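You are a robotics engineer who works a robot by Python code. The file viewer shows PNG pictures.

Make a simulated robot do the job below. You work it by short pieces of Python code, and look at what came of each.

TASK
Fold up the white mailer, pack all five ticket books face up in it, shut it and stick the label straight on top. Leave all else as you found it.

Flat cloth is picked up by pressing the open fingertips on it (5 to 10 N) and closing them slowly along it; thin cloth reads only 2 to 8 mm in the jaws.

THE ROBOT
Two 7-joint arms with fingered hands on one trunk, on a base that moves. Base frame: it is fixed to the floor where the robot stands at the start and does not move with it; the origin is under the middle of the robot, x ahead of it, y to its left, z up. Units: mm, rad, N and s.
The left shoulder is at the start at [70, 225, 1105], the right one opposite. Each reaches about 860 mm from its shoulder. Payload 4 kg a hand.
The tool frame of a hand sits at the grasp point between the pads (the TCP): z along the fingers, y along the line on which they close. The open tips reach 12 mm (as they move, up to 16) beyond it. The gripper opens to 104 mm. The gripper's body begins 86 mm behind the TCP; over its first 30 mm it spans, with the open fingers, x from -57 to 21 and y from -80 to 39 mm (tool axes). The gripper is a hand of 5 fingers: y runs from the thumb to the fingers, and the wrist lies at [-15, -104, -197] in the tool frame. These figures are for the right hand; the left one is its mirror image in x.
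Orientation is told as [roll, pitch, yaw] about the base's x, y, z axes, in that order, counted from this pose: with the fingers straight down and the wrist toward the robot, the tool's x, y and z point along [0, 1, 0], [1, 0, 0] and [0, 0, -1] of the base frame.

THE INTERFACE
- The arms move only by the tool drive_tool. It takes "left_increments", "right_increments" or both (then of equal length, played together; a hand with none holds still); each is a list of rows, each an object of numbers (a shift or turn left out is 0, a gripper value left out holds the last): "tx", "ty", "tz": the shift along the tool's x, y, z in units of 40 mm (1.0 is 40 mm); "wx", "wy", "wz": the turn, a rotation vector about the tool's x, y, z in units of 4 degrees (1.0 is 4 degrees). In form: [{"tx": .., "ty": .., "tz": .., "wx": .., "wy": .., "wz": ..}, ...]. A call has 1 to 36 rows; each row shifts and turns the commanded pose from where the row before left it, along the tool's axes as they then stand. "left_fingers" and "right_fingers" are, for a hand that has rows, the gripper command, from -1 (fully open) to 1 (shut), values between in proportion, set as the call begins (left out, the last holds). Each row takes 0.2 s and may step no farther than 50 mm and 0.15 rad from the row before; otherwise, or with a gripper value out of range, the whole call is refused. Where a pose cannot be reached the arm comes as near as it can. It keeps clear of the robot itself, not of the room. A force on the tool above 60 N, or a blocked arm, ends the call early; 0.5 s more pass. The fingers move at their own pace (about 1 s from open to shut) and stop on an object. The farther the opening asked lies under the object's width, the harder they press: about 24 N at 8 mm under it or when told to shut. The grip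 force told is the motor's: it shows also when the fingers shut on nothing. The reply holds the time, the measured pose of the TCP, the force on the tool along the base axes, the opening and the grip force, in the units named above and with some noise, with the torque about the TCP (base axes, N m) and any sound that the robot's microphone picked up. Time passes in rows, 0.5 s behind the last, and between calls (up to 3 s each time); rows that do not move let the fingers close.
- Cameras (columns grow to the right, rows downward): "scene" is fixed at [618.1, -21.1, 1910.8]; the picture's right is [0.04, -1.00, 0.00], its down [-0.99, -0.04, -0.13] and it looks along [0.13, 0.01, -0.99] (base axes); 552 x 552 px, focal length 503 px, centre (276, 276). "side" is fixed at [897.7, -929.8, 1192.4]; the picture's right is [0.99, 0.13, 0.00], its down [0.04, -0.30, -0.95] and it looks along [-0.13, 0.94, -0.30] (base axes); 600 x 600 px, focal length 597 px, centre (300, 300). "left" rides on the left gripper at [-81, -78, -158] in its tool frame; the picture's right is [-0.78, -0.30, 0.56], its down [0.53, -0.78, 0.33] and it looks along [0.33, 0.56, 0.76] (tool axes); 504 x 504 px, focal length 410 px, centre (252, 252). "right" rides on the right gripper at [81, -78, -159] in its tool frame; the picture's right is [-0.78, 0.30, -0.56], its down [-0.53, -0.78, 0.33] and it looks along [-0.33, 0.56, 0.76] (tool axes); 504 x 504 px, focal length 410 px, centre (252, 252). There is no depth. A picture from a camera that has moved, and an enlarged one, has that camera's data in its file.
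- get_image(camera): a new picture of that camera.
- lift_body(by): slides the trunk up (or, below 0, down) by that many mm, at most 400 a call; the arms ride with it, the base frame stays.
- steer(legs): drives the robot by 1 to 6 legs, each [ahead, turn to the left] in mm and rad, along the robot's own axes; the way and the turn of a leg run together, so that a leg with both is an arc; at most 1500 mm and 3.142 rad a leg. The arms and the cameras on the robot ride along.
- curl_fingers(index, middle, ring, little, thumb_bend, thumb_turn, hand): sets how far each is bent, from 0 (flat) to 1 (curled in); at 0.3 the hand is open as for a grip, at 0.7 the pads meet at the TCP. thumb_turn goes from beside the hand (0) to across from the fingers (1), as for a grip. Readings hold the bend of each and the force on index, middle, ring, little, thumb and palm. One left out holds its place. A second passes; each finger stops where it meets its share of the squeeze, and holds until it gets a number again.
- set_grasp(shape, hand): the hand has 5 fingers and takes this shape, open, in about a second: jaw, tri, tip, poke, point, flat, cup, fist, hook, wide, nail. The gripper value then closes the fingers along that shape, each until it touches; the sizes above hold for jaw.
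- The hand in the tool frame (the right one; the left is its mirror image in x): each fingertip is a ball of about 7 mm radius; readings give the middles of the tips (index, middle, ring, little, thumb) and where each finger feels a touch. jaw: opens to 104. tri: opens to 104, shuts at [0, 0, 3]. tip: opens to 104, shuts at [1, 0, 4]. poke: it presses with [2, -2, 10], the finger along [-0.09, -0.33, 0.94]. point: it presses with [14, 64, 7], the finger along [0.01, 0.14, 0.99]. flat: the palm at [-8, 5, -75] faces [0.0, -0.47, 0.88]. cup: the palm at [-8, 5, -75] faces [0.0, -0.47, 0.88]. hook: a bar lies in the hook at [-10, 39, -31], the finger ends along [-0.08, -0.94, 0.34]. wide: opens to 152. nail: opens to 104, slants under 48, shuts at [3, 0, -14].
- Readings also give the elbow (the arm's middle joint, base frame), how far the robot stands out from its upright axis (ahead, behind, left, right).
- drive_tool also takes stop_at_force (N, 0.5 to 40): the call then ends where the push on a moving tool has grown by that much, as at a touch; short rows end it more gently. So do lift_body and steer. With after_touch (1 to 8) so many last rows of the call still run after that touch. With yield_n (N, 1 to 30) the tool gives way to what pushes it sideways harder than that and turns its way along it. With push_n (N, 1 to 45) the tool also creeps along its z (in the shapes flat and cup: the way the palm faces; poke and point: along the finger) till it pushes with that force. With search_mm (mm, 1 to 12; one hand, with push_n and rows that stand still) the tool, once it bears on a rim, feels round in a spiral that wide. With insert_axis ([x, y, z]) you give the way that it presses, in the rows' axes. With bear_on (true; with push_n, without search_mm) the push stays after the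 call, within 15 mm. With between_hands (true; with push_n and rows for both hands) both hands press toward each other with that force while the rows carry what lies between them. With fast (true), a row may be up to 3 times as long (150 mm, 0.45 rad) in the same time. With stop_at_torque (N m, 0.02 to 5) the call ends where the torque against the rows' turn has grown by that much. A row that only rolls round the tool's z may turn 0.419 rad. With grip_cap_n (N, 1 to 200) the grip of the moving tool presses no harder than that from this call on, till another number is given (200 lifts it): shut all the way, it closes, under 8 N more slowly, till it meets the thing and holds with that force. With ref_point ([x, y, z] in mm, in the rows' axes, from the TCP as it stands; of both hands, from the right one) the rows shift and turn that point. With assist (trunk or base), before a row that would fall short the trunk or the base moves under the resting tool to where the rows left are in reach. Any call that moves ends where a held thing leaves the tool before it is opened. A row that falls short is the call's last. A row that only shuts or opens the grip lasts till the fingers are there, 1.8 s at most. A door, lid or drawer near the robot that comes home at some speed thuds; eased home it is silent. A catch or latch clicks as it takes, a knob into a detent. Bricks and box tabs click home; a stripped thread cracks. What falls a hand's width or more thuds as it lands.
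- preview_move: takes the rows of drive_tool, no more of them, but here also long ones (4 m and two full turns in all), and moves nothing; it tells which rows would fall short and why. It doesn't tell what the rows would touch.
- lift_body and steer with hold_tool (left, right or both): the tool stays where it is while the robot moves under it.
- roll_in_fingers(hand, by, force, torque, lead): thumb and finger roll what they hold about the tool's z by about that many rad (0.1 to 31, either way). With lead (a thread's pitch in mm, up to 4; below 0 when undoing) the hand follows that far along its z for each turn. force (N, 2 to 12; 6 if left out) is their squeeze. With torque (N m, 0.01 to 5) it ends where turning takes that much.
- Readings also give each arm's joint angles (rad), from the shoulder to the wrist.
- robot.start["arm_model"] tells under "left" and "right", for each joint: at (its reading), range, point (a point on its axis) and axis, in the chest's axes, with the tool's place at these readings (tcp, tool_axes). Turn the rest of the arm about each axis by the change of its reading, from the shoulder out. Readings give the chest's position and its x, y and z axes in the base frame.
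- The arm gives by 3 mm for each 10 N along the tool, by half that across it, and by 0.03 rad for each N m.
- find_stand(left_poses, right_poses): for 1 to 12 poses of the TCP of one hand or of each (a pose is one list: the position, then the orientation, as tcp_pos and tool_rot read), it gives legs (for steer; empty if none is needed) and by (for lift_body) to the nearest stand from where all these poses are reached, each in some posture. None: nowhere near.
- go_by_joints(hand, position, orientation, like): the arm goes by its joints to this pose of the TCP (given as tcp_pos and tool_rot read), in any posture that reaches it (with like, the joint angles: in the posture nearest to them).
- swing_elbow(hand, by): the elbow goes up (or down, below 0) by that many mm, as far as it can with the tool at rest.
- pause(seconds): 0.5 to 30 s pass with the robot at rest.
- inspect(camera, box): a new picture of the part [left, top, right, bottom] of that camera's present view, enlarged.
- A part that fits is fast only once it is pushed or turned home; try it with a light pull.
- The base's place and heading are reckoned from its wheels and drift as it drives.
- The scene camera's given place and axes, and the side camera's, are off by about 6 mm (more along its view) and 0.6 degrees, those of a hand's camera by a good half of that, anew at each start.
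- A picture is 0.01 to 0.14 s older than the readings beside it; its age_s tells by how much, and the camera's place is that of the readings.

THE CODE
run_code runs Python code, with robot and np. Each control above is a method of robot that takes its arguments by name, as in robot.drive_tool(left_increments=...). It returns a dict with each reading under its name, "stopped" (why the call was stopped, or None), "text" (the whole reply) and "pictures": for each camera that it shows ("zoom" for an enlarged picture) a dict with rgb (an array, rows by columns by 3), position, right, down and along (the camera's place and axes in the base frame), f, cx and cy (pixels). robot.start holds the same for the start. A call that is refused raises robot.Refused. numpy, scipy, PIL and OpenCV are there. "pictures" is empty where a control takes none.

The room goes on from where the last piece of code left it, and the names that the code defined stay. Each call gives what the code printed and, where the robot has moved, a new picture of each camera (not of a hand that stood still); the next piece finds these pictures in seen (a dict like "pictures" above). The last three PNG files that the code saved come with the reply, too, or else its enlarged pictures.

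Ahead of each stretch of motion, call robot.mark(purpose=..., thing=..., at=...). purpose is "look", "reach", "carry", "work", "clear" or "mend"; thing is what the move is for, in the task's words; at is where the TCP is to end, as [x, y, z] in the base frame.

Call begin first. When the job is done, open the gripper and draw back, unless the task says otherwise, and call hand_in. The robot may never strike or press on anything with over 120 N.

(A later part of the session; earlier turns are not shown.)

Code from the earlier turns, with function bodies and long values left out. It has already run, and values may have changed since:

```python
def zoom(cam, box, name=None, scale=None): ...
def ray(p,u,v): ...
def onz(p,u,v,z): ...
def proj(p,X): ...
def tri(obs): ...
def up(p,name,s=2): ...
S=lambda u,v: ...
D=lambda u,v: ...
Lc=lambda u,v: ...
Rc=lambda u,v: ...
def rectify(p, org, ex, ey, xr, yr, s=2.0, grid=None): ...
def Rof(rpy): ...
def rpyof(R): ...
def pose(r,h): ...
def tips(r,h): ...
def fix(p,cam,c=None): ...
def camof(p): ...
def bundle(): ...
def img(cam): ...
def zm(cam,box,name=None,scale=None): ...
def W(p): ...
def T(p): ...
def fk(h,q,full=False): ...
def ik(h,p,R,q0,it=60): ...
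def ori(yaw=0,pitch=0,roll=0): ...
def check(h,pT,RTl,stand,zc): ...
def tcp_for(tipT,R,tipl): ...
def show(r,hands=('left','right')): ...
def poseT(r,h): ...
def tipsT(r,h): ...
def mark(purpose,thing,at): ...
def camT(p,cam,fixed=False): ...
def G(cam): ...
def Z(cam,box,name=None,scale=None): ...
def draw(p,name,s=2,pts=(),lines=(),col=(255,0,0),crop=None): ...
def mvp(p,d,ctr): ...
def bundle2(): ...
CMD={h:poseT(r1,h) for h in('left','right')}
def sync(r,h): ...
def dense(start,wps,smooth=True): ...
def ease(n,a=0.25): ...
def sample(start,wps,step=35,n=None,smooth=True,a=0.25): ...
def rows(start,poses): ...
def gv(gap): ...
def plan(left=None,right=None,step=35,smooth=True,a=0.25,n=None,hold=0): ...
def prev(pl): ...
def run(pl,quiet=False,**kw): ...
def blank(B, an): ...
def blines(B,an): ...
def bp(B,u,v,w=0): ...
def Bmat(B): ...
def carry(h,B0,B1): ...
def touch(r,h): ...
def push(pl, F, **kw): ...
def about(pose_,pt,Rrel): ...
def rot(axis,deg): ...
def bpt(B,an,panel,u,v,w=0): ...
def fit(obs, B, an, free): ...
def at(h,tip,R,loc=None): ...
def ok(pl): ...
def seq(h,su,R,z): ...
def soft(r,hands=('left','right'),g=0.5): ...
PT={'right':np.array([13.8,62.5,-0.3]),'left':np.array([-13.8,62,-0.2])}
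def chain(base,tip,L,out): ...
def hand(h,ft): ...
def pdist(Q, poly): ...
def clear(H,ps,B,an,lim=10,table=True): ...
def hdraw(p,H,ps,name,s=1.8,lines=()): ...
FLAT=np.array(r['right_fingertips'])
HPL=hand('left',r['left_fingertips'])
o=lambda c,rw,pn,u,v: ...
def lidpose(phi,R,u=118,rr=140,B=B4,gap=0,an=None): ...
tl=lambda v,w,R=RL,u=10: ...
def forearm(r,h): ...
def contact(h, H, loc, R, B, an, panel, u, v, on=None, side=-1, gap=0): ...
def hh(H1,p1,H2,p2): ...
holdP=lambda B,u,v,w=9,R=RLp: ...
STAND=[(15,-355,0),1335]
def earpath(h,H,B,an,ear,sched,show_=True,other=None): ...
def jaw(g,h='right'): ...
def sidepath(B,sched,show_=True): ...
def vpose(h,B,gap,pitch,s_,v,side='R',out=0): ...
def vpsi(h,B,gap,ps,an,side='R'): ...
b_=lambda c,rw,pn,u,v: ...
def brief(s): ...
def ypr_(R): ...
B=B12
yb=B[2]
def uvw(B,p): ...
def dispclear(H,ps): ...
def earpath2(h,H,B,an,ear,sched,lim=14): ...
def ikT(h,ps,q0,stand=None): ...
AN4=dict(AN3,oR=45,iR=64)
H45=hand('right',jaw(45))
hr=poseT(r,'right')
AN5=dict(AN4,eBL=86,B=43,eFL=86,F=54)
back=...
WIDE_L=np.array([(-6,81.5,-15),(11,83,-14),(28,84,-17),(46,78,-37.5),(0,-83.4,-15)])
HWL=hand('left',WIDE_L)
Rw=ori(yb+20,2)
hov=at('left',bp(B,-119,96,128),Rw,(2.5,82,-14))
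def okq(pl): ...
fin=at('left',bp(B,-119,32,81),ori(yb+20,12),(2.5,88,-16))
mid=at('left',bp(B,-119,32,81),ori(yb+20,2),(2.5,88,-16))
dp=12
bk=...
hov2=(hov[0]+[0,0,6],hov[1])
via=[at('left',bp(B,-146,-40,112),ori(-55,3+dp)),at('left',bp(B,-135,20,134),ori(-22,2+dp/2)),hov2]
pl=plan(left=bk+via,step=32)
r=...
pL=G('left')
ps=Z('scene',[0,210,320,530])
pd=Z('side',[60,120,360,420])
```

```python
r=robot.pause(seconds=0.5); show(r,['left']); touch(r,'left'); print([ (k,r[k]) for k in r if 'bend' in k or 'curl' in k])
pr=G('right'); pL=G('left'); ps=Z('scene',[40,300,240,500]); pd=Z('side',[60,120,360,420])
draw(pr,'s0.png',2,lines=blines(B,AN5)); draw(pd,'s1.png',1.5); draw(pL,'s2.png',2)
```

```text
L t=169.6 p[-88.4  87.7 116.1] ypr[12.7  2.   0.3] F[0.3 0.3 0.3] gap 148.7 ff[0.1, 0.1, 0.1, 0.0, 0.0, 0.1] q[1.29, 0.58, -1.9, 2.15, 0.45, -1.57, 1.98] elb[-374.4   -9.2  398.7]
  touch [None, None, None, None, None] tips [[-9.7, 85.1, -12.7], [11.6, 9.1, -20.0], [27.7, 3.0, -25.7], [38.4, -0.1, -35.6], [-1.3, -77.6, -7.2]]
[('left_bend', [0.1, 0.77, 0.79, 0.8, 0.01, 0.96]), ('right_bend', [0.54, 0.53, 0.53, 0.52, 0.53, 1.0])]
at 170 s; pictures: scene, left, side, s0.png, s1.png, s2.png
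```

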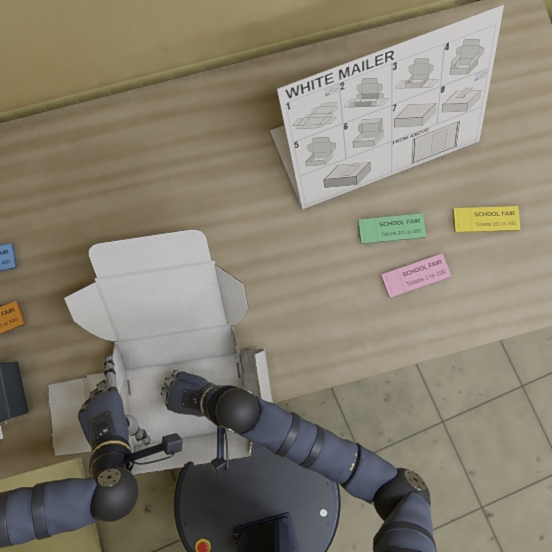

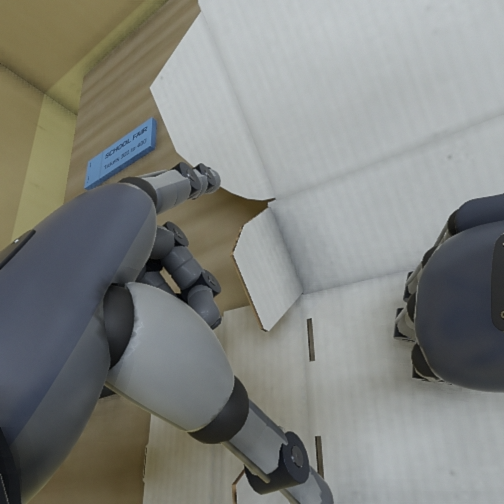

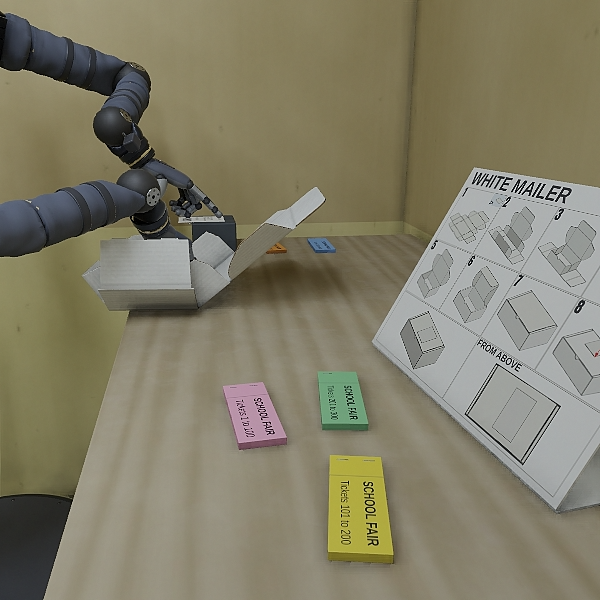

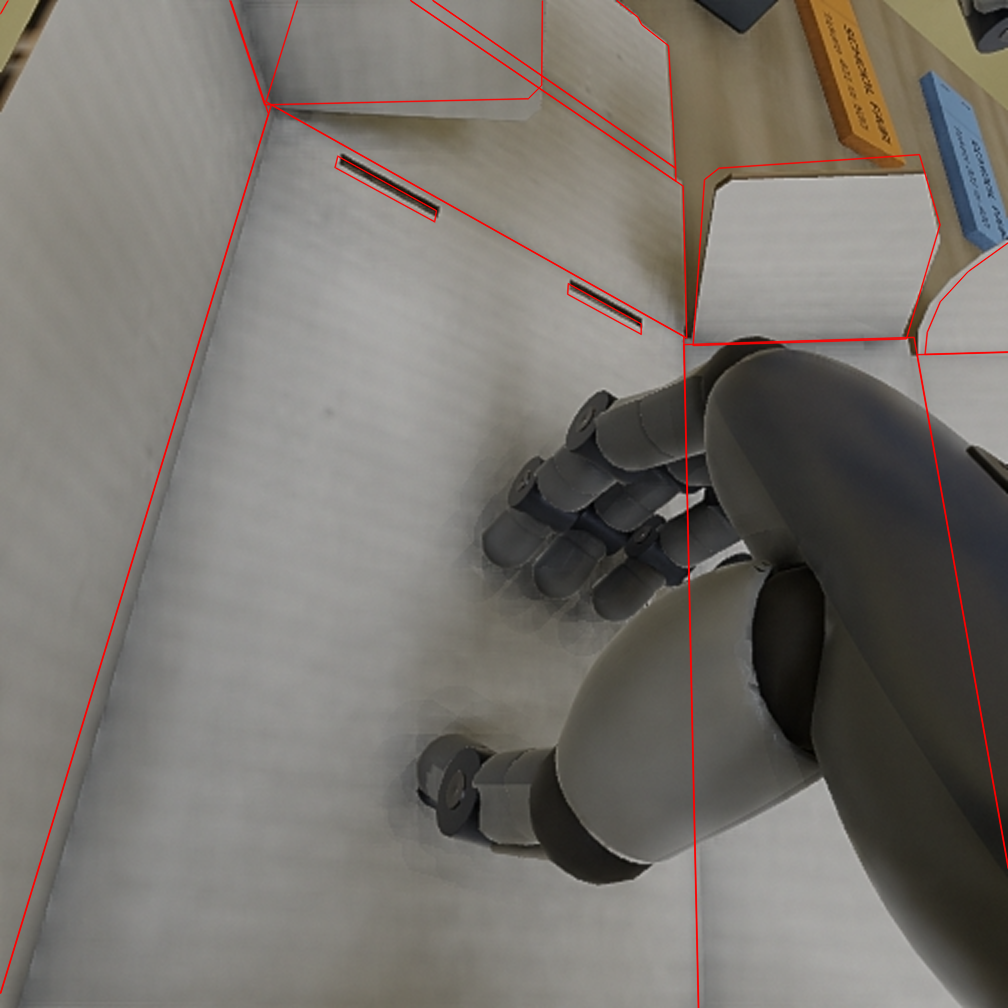

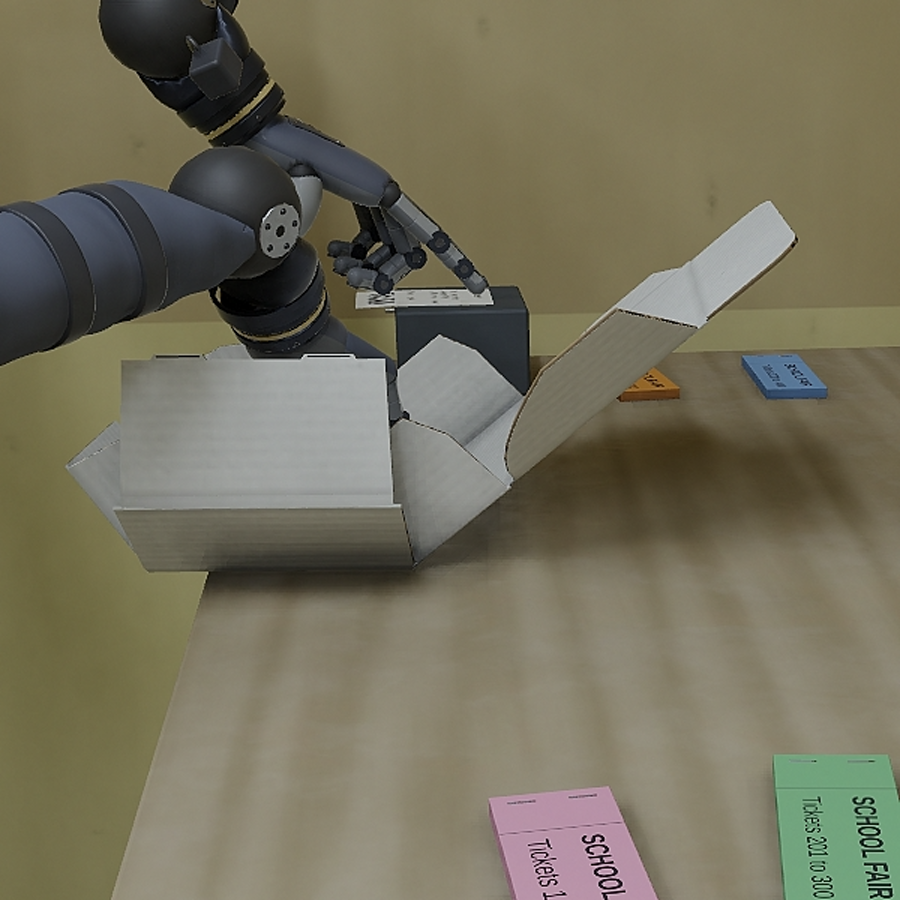

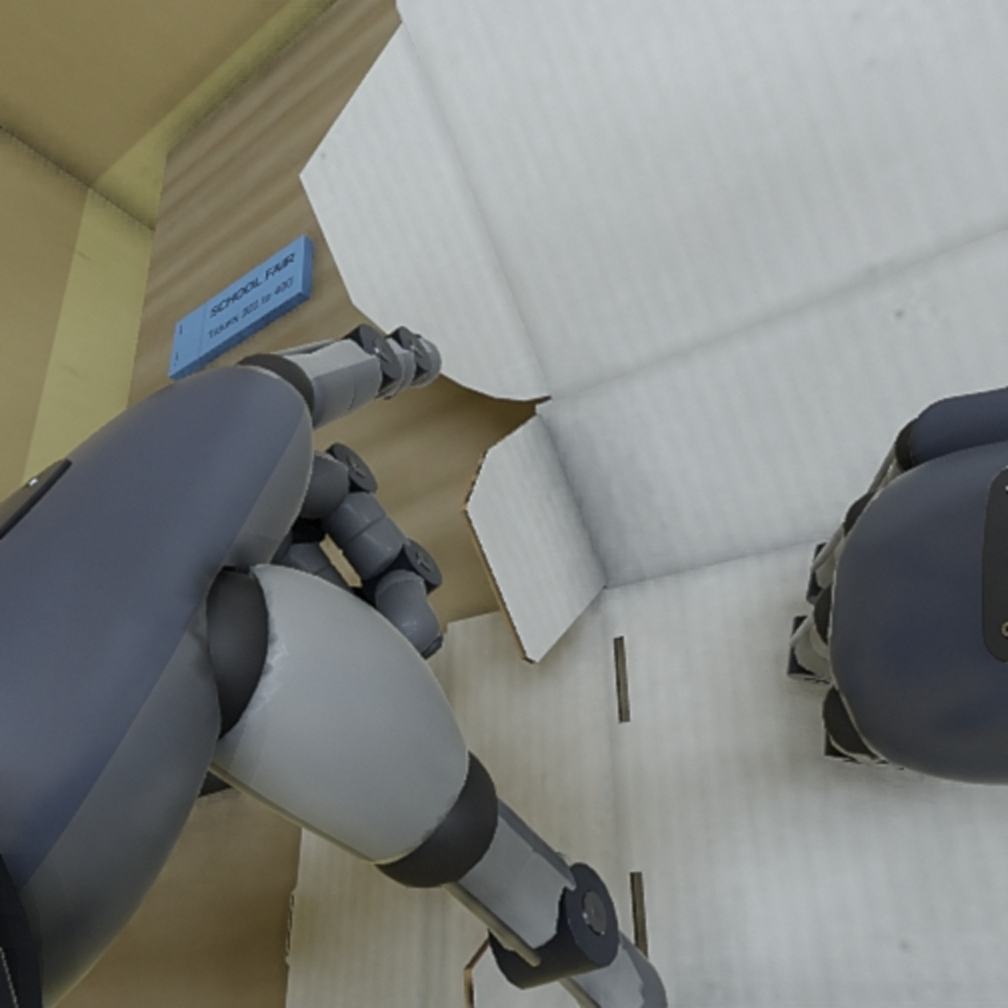

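```python
obs=[(pL,466/2,510/2,'eBL',-191,137,0),(pL,484/2,453/2,'eBL',-166.5,149,0),(pL,535/2,661/2,'eBL',-189,82,0),(pL,300/2,176/2,'wL',-178,275,0),(pL,353/2,303/2,'wL',-178,221,0),
 (pr,922/2,175/2,'eBL',-191,137,0),(pr,941/2,240/2,'eBL',-166.5,149,0),(pr,722/2,181/2,'eBL',-189,82,0),(pr,535/2,116/2,'eFL',-189,-82,0),
 (pd,442/1.5,336/1.5,'eBL',-191,137,0),(pd,479/1.5,350/1.5,'eBL',-166.5,149,0),(pd,512/1.5,485/1.5,'B',118,154.5,0),(pd,66/1.5,466/1.5,'F',118,-154.5,0),(pd,706/1.5,323/1.5,'lid',110.7,305.8,0),(pd,412/1.5,566/1.5,'bot',121.7,77.5,0),
 (pL,468/2,975/2,'eFL',-191,-137,0)]
_,AN5=fit(obs,B,AN5,['B','F','eBL','eFL','lid'])
r=robot.pause(seconds=2.5); show(r,['left']); touch(r,'left'); print(r['left_bend'])
```

```text
fit {'B': 39.9, 'F': 56.5, 'eBL': 90.0, 'eFL': 90.9, 'lid': -0.3} res mm [1.6 0.5 2.6 0.7 0.1 4.  2.3 2.1 1.4 2.  2.4 2.8 2.1 0.2 2.3 0.9]
L t=172.1 p[-88.4  87.6 116. ] ypr[12.7  2.   0.3] F[ 0.1 -0.3  0.2] gap 148.7 ff[0.1, 0.1, 0.0, 0.1, 0.0, 0.1] q[1.29, 0.58, -1.9, 2.15, 0.45, -1.57, 1.98] elb[-374.4   -9.2  398.7]
  touch [None, None, None, None, None] tips [[-9.7, 85.1, -12.7], [11.1, 73.3, -2.6], [30.3, 65.1, -7.0], [46.3, 47.6, -22.1], [-3.1, -77.1, -8.5]]
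[0.1, 0.21, 0.27, 0.43, 0.0, 1.0]
at 172 s; pictures: scene, side
```

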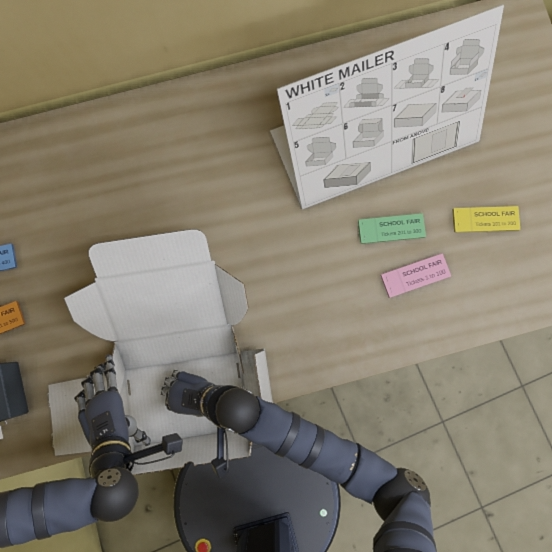

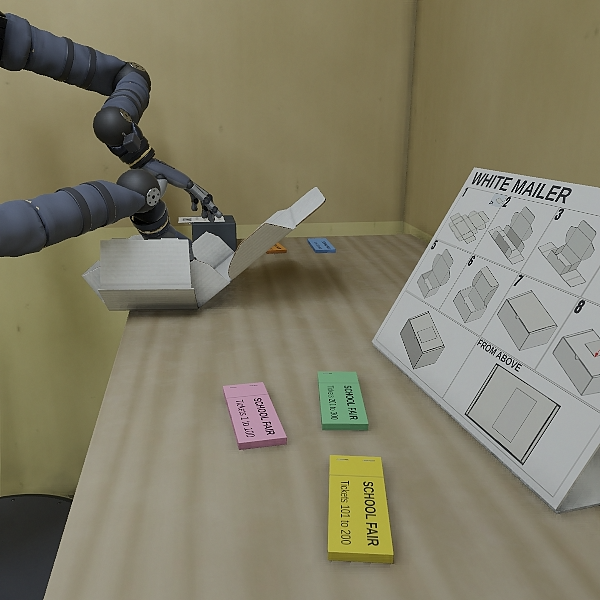

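```python
r=robot.curl_fingers(hand='left',index=0.0,middle=0.0,ring=0.0,little=0.0); show(r,['left']); touch(r,'left'); print(r['left_bend'])
OPEN_L=np.array(FLAT)*[-1,1,1]; OPEN_L[4]=(-3.1,-77.1,-8.5); HO=hand('left',OPEN_L); MT=OPEN_L[1]
FR=(forearm(r,'right'),(np.zeros(3),np.eye(3)))
def pullpose(beta,a,pit,th=12,gap=0,u=-117.5):
    an=dict(AN5,B=beta); R=ori(yb+th,pit); M=blank(B,an)[1]['eBL']; n=M[:3,1]
    p0=(M@np.array([-(117.5+a),175,0,1]))[:3]; p0=p0+bp((0,0,yb),u-uvw(B,p0)[0],0,0); ps=at('left',p0,R,MT)
    for _ in range(8):
        c=[x for x in clear(HO,ps,B,an,999,False) if x[1]=='eBL'][0][0]; ps=(ps[0]-n*(c-gap),R)
    return ps,an
for beta,a,pit in [(40,34,-2),(50,35,-3),(60,36,-3),(70,37,-3),(80,39,-4),(90,41,-4),(90,41,7)]:
    ps,an=pullpose(beta,a,pit); t=uvw(B,ps[0]+ps[1]@MT)
    print(beta,'tip',t,'rho',round(np.hypot(t[1]-77.5,t[2]-1.5),1),'thumb',uvw(B,ps[0]+ps[1]@OPEN_L[4]),clear(HO,ps,B,an,15),hh(HO,ps,H45,hr),hh(HO,ps,*FR)[0],'R:',clear(H45,hr,B,an,25)[2:],clear(*FR,B,an,25))
```

```text
L t=173.4 p[-88.4  87.6 116. ] ypr[12.7  2.   0.3] F[ 0.2 -0.2 -0.4] gap 160.3 ff[0.0, 0.0, 0.1, 0.0, 0.1, 0.1] q[1.29, 0.58, -1.9, 2.15, 0.45, -1.57, 1.98] elb[-374.4   -9.2  398.7]
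  touch [None, None, None, None, None] tips [[-11.1, 96.4, -25.3], [10.8, 98.8, -13.5], [33.0, 89.6, -17.7], [51.9, 69.6, -31.7], [-3.1, -77.1, -8.5]]
[0.0, 0.06, 0.07, 0.12, 0.08, 0.99]
40 tip [-117.5  118.5   80.3] rho 88.8 thumb [-65.3 -59.3  75.5] [(0.0, 'eBL', 'M2', [-168, 157, 3])] (32, 'cam', 'wrist') 37 R: [] []
50 tip [-117.5  102.4   85.6] rho 87.7 thumb [-65.3 -75.5  84.1] [(0.0, 'eBL', 'M3', [-152, 158, 0])] (40, 'cam', 'cam') 45 R: [] []
60 tip [-117.5   86.5   89. ] rho 88.0 thumb [-65.3 -91.4  87.5] [(-0.0, 'eBL', 'M3', [-153, 158, 0])] (35, 'cam', 'cam') 53 R: [] []
70 tip [-117.5   70.2   89.5] rho 88.3 thumb [ -65.3 -107.7   88. ] [(-0.0, 'eBL', 'M3', [-154, 158, 0])] (31, 'cam', 'cam') 63 R: [(24.8, 'B', 'L3', [-5, 93, 32])] []
80 tip [-117.5   53.    87.2] rho 89.1 thumb [ -65.3 -124.9   88.9] [(-0.0, 'eBL', 'M3', [-156, 158, 0]), (14.1, 'F', 'T3', [-65, -176, 9])] (30, 'cam', 'cam') 73 R: [(21.4, 'B', 'L2', [-11, 113, 29])] []
90 tip [-117.5   36.5   81.5] rho 89.9 thumb [ -65.3 -141.4   83.2] [(-0.0, 'eBL', 'M3', [-158, 158, 0])] (27, 'cam', 'cam') 83 R: [(11.5, 'wR', 'wrist', [178, 287, 58]), (13.2, 'B', 'L1', [-9, 138, 22]), (14.8, 'lid', 'L1', [1, 150, 24])] [(15.9, 'wR', 'fore', [178, 288, 58])]
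90 tip [-117.5   36.5   81.5] rho 89.9 thumb [ -65.9 -138.4   47.9] [(-0.0, 'eBL', 'M3', [-158, 158, 0]), (14.5, 'F', 'T3', [-65, -157, -24])] (12, 'cam', 'cam') 97 R: [(11.5, 'wR', 'wrist', [178, 287, 58]), (13.2, 'B', 'L1', [-9, 138, 22]), (14.8, 'lid', 'L1', [1, 150, 24])] [(15.9, 'wR', 'fore', [178, 288, 58])]
at 173 s; pictures: scene, left, side
```

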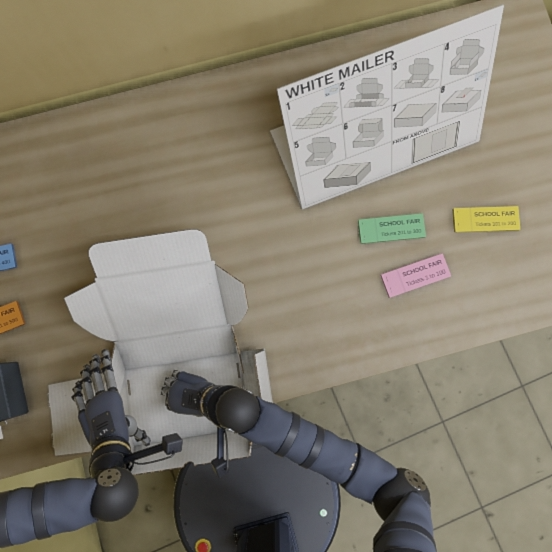

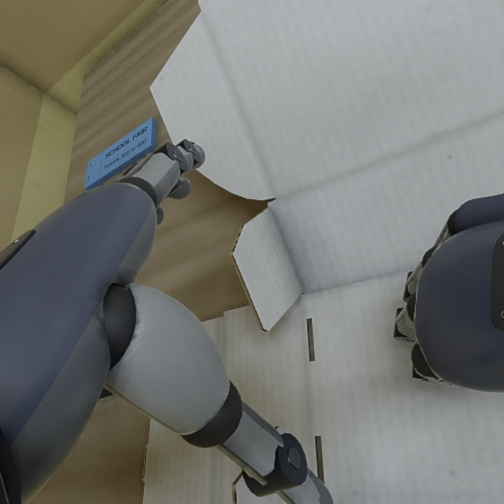

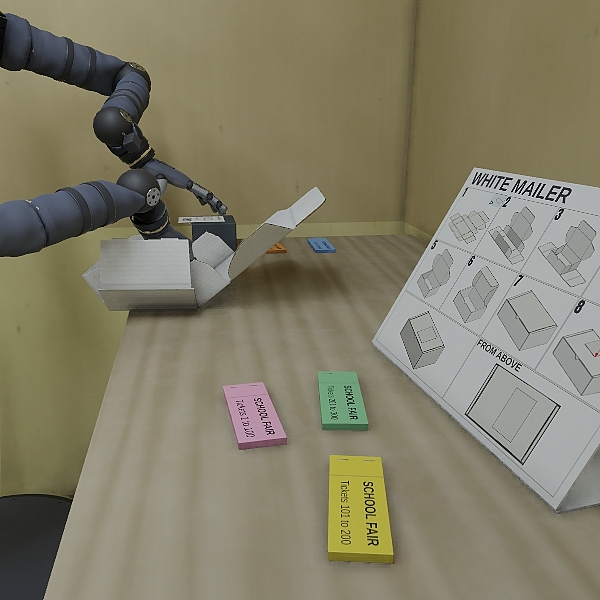

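```python
soft(r,['left'])
pre,_=pullpose(40,33,-2,10,gap=7)
pl=plan(left=[(pre[0]+bp((0,0,yb),-2,6,20),pre[1]),pre],step=12,hold=1)
if ok(pl):
    mark('reach','white mailer, back-left ear',pre[0]); r=run(pl); touch(r,'left'); print(uvw(B,tipsT(r,'left')))
pL=Z('left',[130,110,370,350]); ps=Z('scene',[70,330,170,430]); pr=G('right')
hp=poseT(r,'left'); HO=hand('left',r['left_fingertips'])
tp=tipsT(r,'left')
draw(pL,'s0.png',1.8,lines=blines(B,AN5),pts=tp); draw(ps,'s1.png',1.6,lines=blines(B,AN5),pts=tp); draw(pr,'s2.png',1.8,lines=blines(B,AN5),pts=tp)
```

```text
8 rows ok
L t=175.3 p[-88.   87.5  70.5] ypr[ 3.4 -2.   0. ] F[0.7 1.  0. ] gap 160.4 ff[0.0, 0.0, 0.0, 0.0, 0.0, 0.0] q[1.25, 0.61, -1.97, 2.05, 0.4, -1.32, 1.85] elb[-378.9  -17.4  389.5]
  > left joints allow a turn about the tool's z of: [1.222, -1.571]
   off [-1.2  0.5  2.1] [-0.  -0.   0.3]
  touch [None, None, None, None, None] tips [[-11.1, 96.4, -25.3], [10.9, 105.5, -18.1], [33.3, 97.9, -23.9], [53.9, 75.8, -36.2], [-3.1, -77.1, -8.5]]
[[ -95.5  118.4   92.4]
 [-118.8  123.2   84.9]
 [-139.5  112.    91. ]
 [-155.9   87.   104. ]
 [ -72.4  -54.2   81.7]]
at 175 s; pictures: scene, left, side, s0.png, s1.png, s2.png
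```

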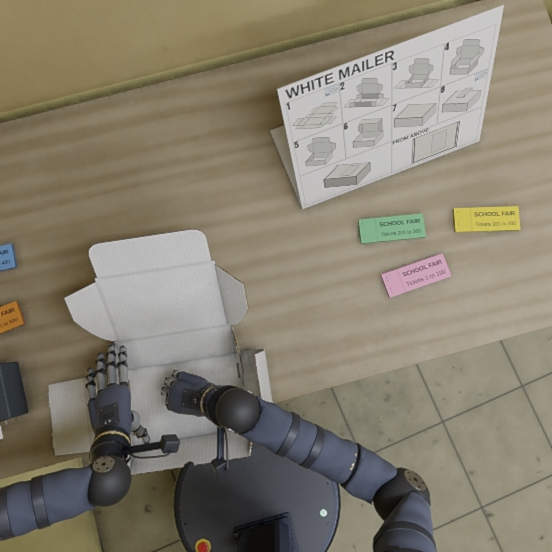

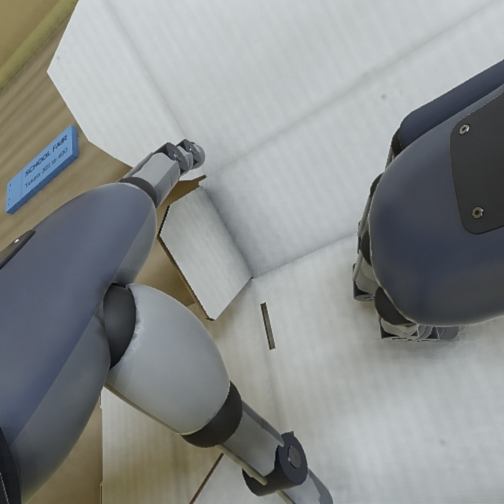

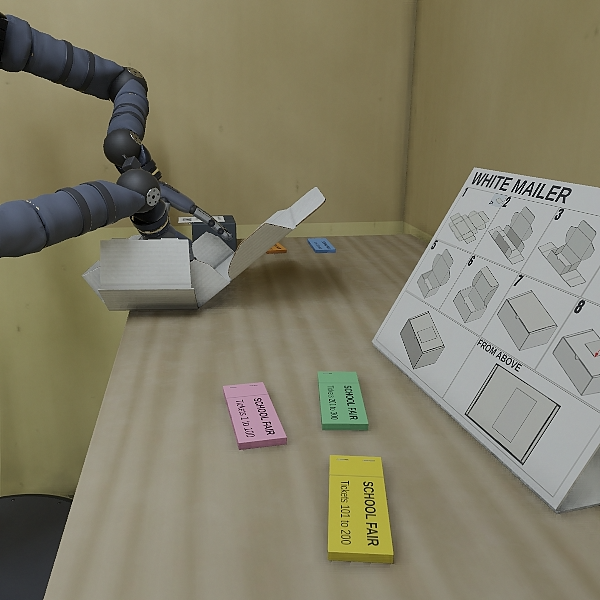

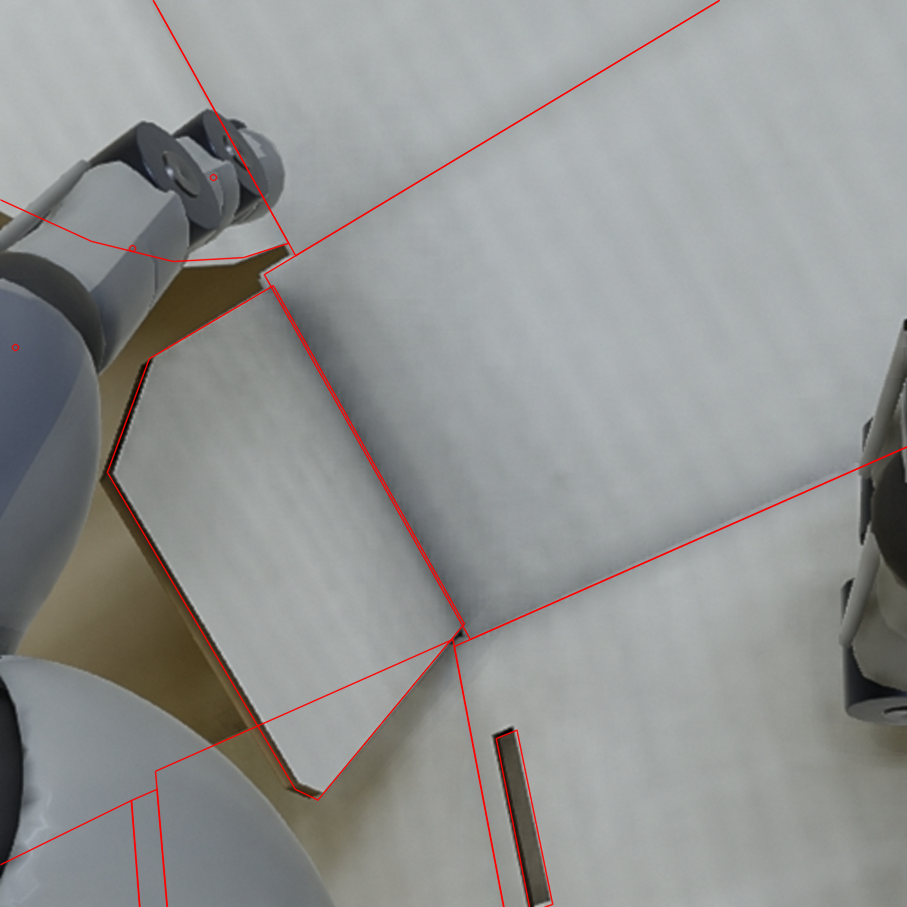

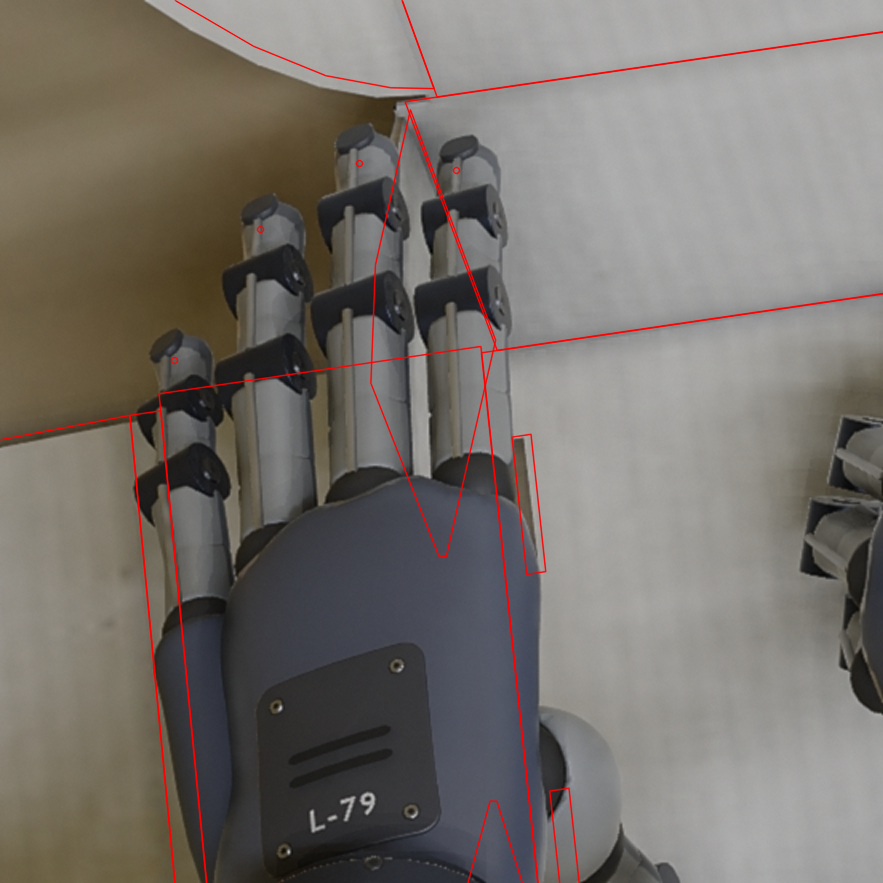

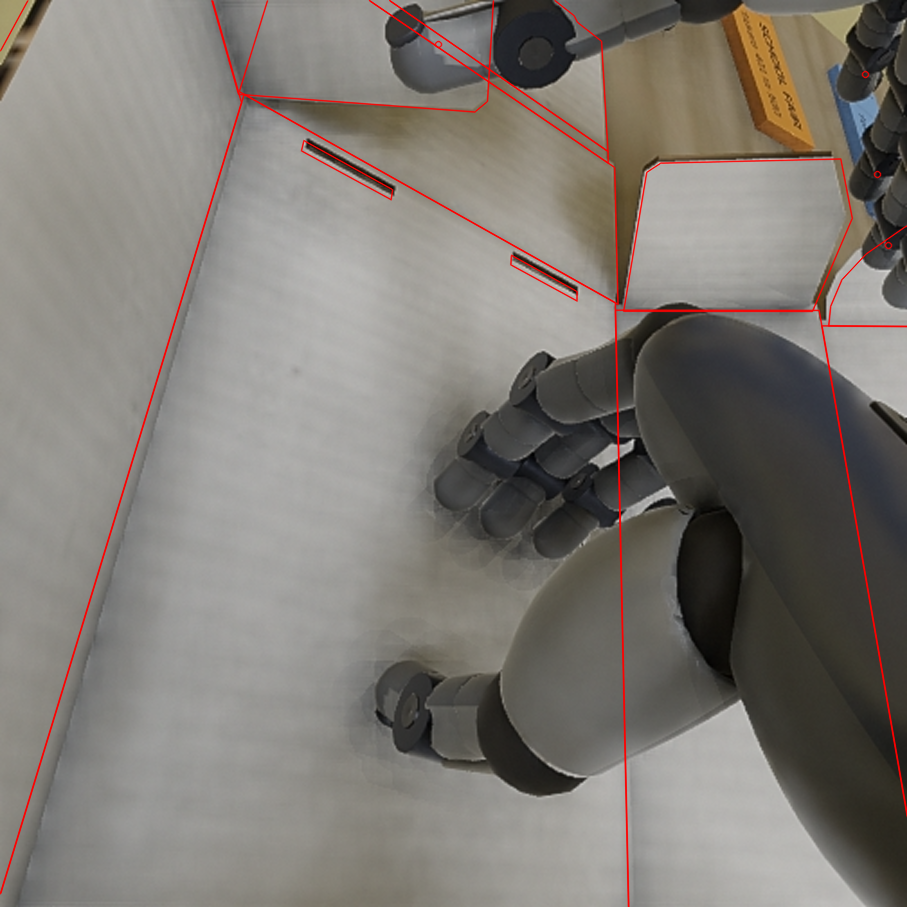

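```python
print(np.round(proj(pL,tp)*1.8), np.round(proj(ps,tp)*1.6), np.round(proj(pr,tp)*1.8))
pr2=Z('right',[420,0,504,190]); draw(pr2,'s2.png',1.6,lines=blines(B,AN5),pts=tp)
pd=Z('side',[170,190,260,280]); draw(pd,'s1.png',1.4,lines=blines(B,AN5),pts=tp)
```

```text
[[ 213.  177.]
 [ 133.  249.]
 [  15.  348.]
 [-123.  497.]
 [ 651. 1491.]] [[457. 171.]
 [359. 164.]
 [260. 230.]
 [174. 360.]
 [664. 957.]] [[918. 282.]
 [889. 246.]
 [878. 175.]
 [866.  75.]
 [439.  44.]]
at 175 s; pictures: s2.png, s1.png
```

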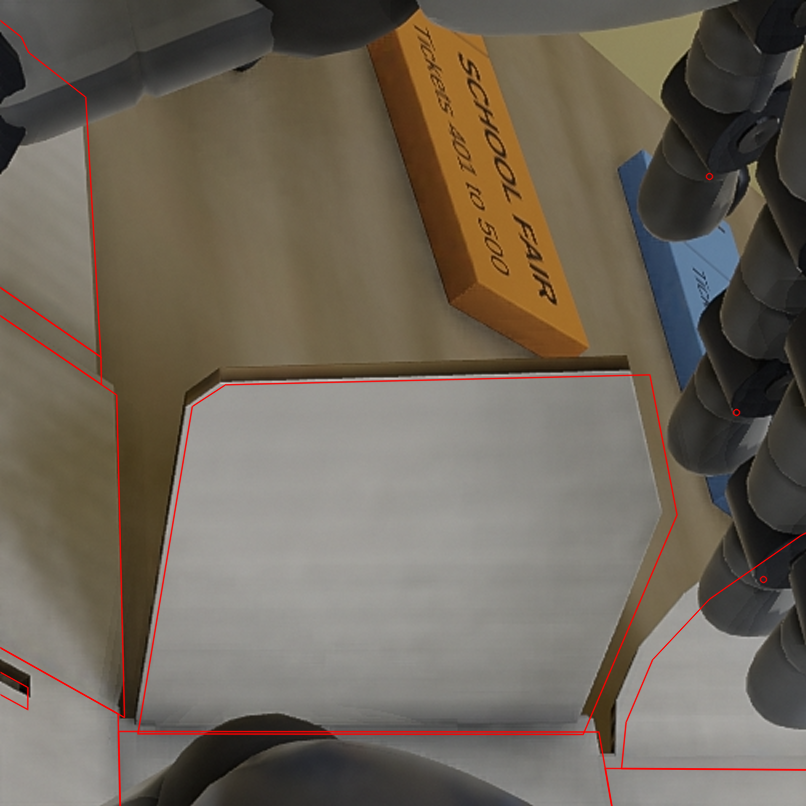

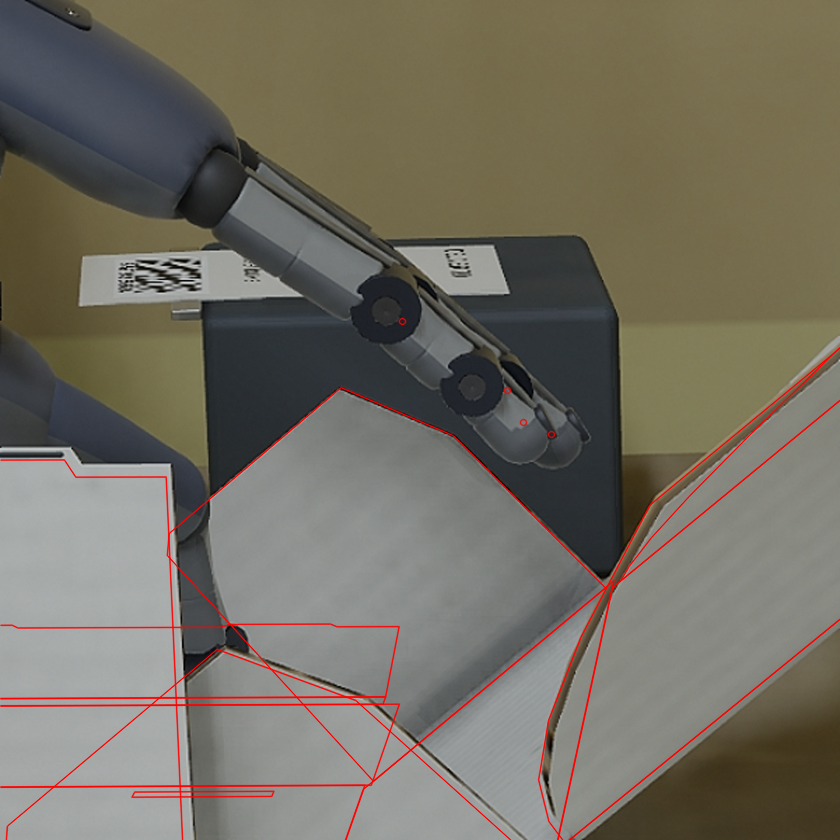

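```python
HO=hand('left',OPEN_L)
U=-120.2
pp=[pullpose(b_,a,pit,10,gap=g,u=U)[0] for b_,a,pit,g in [(40,33,-2,2),(50,35,-3,1.5),(60,37,-3,1.5),(70,39,-3.5,1.5),(80,41,-4,1),(90,43,-4,1)]]
pl=plan(left=pp,step=8,hold=2)
if ok(pl):
    mark('work','white mailer, back wall',pp[-1][0]); r=run(pl); touch(r,'left'); print(uvw(B,tipsT(r,'left'))); show(r,['right'])
a_=dict(AN5,B=90)
pL=G('left'); ps=Z('scene',[40,300,290,530]); pd=Z('side',[60,100,320,340])
draw(pL,'s0.png',1.8,lines=blines(B,a_)); draw(ps,'s1.png',1.6,lines=blines(B,a_)); draw(pd,'s2.png',1.5,lines=blines(B,a_))
```

```text
17 rows ok
L t=179.3 p[-100.1   -2.2   71.5] ypr[ 3.3 -3.6  0.2] F[-0.3 -0.3  0.8] gap 160.4 ff[0.0, 0.8, 0.0, 0.0, 0.0, 0.1] q[1.16, 0.67, -2.04, 2.28, 0.27, -1.5, 1.97] elb[-394.2  -36.   373.1]
  > left joints allow a turn about the tool's z of: [1.396, -1.222]
   off [0.3 0.7 1.7] [0.4 0.2 0.2]
  touch [None, [0.2, 0.3, 6.2], None, None, None] tips [[-11.1, 96.4, -25.3], [9.2, 110.0, -23.8], [33.3, 97.9, -23.9], [53.9, 75.8, -36.2], [-3.1, -77.1, -8.5]]
[[ -96.7   28.5   90.6]
 [-119.    38.1   88.4]
 [-140.6   22.    89.3]
 [-157.1   -2.6  103. ]
 [ -73.7 -144.4   84.8]]
R t=179.3 p[13.1 57.6 15.3] ypr[67.9  0.1 -0.1] F[ 1.3  0.  11.2] gap 44.5 ff[3.8, 0.1, 0.0, 0.0, 8.1, 0.0] q[0.29, 0.35, -0.82, 1.76, -2.46, 1.09, 2.75] elb[ 342.9 -183.6  192.3]
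  > left joints allow a turn about the tool's z of: [1.396, -1.222]
at 180 s; pictures: scene, left, side, s0.png, s1.png, s2.png
```

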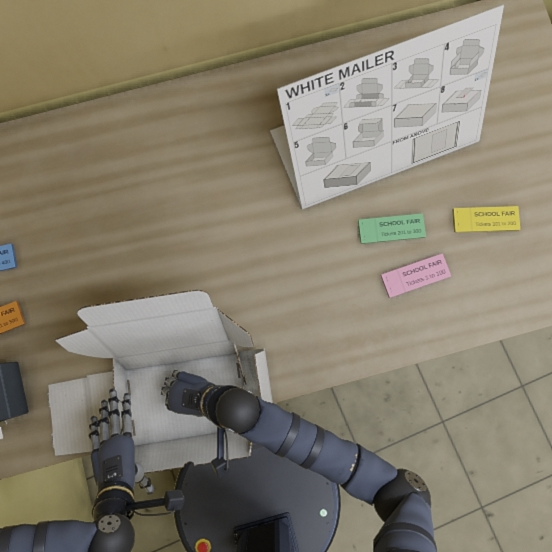

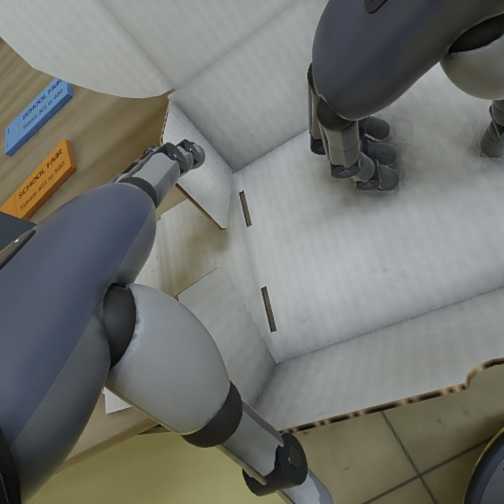

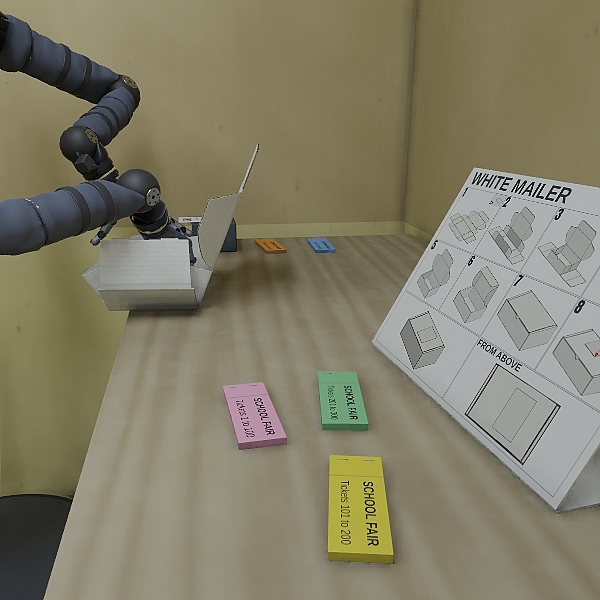

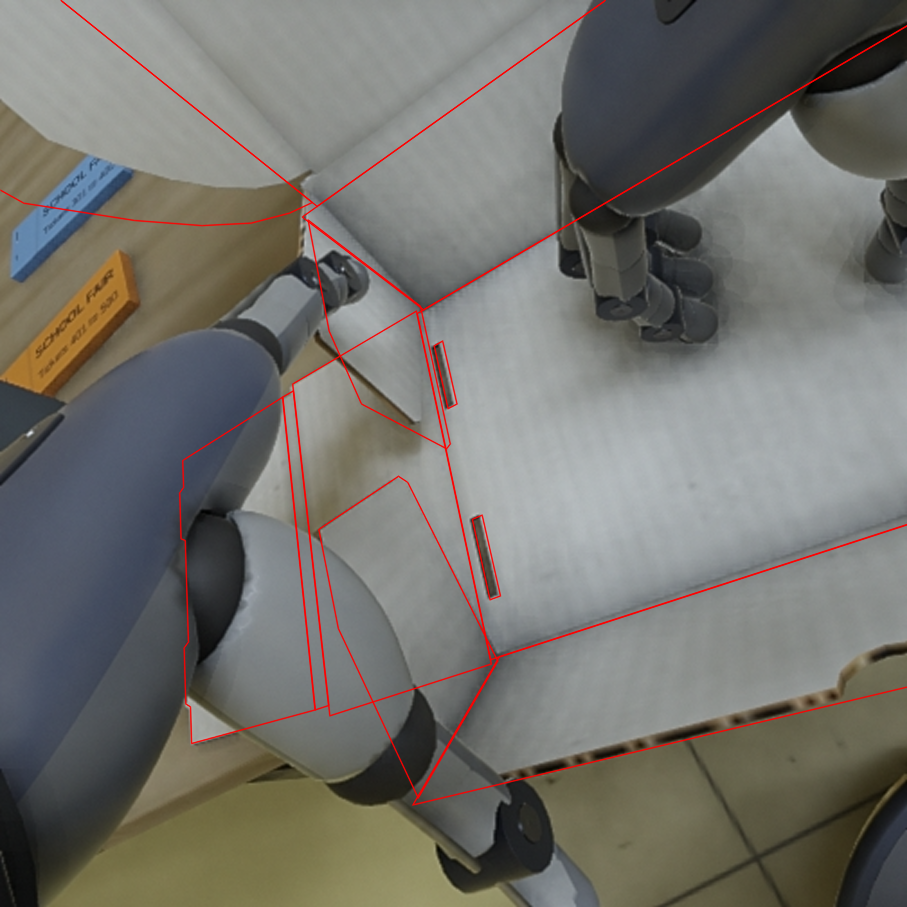

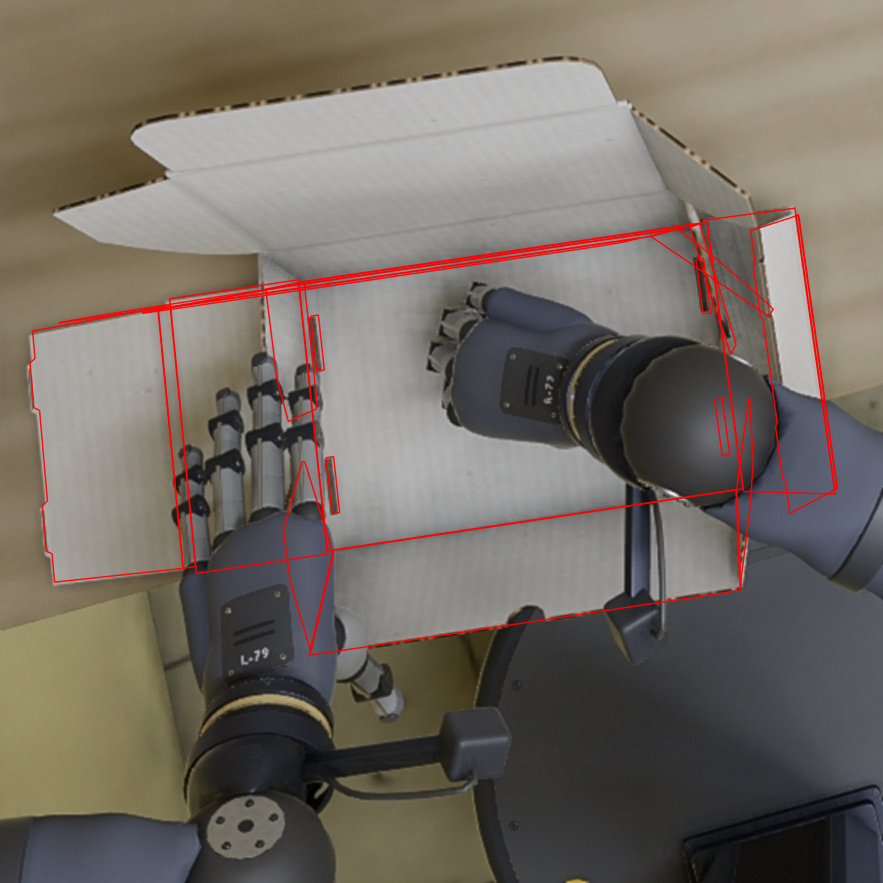

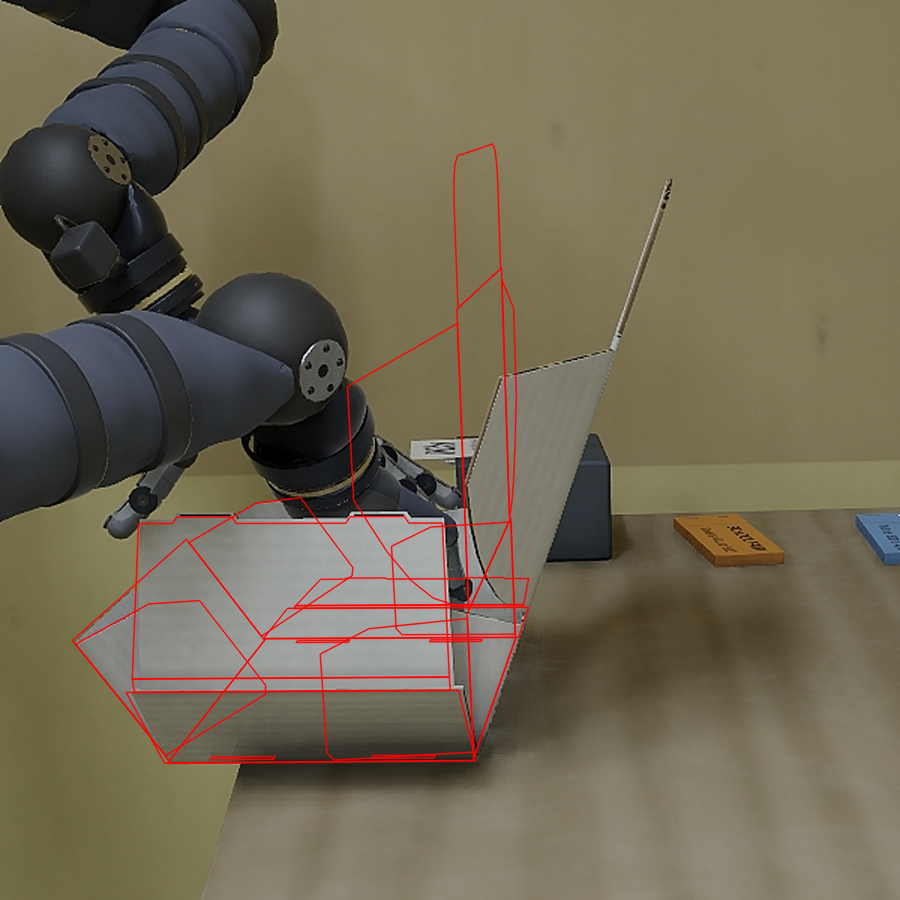

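```python
MT2=np.array(r['left_fingertips'][1]); t0=uvw(B,CMD['left'][0]+CMD['left'][1]@MT2); print('cmd tip',t0)
rho=np.hypot(t0[1]-77.5,t0[2]-1.5); ph0=np.degrees(np.arctan2(77.5-t0[1],t0[2]-1.5)); print(rho,ph0)
def arc(ph,rh,pit): return at('left',bp(B,t0[0],77.5-rh*np.sin(np.radians(ph)),1.5+rh*np.cos(np.radians(ph))),ori(yb+10,pit),MT2)
pp=[arc(ph0+6,rho-0.5,-3),arc(ph0+12,rho-1.2,-1.5),arc(ph0+17.5,rho-2,0)]
HO2=hand('left',r['left_fingertips'])
for p_ in pp: print(uvw(B,p_[0]+p_[1]@MT2),uvw(B,p_[0]+p_[1]@OPEN_L[4]),clear(HO2,p_,B,dict(AN5,B=88),14),hh(HO2,p_,H45,hr))
pl=plan(left=pp,step=5,hold=2)
if ok(pl):
    mark('work','white mailer, back wall',pp[-1][0]); r=run(pl,stop_at_force=9); touch(r,'left'); print(uvw(B,tipsT(r,'left'))); show(r,['right'])
a_=dict(AN5,B=90)
pL=G('left'); pd=Z('side',[60,100,320,340])
draw(pL,'s0.png',1.8,lines=blines(B,a_)); draw(pd,'s2.png',1.5,lines=blines(B,a_))
```

```text
cmd tip [-118.9   37.6   85.9]
93.34325018994474 25.273210855551845
[-118.9   29.3   80.9] [ -74.2 -153.4   75.4] [(-1.4, 'eBL', 'M3', [-168, 155, -1])] (32, 'cam', 'cam')
[-118.9   21.7   74.8] [ -74.3 -160.8   64.4] [(-3.8, 'eBL', 'M3', [-176, 149, -1])] (30, 'cam', 'cam')
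[-118.9   15.5   68.6] [ -74.3 -166.7   53.3] [(-6.4, 'eBL', 'M3', [-182, 142, -1]), (8.4, 'eFL', 'R1', [-199, -146, -14])] (30, 'cam', 'cam')
10 rows ok
L t=182.3 p[-103.1  -22.    47.3] ypr[ 3.5  1.3 -0.2] F[-1.9 -1.   6. ] gap 160.4 ff[0.0, 6.3, 0.1, 0.0, 0.0, 0.0] q[1.07, 0.64, -2.12, 2.28, 0.06, -1.57, 2.05] elb[-390.   -42.2  347.6]
  > left joints allow a turn about the tool's z of: [1.396, -1.047]
   off [0.  1.5 2.5] [ 1.3 -0.1  0.4]
  touch [None, [-1.6, 3.3, 3.6], None, None, None] tips [[-11.1, 96.4, -25.3], [15.0, 105.0, -17.6], [33.3, 97.9, -23.9], [53.9, 75.8, -36.2], [-3.1, -77.1, -8.5]]
[[ -97.5    6.4   74.7]
 [-124.7   10.3   67.2]
 [-141.4   -0.1   73.2]
 [-157.6  -25.8   85. ]
 [ -73.9 -165.2   54.1]]
R t=182.3 p[13.1 57.5 15.3] ypr[67.9  0.1 -0.2] F[ 1.5  1.1 11.4] gap 44.3 ff[3.3, 0.0, 0.0, 0.0, 7.6, 0.0] q[0.29, 0.35, -0.82, 1.76, -2.46, 1.09, 2.75] elb[ 342.8 -183.9  188.1]
  > left joints allow a turn about the tool's z of: [1.396, -1.047]
at 183 s; pictures: scene, left, side, s0.png, s2.png
```

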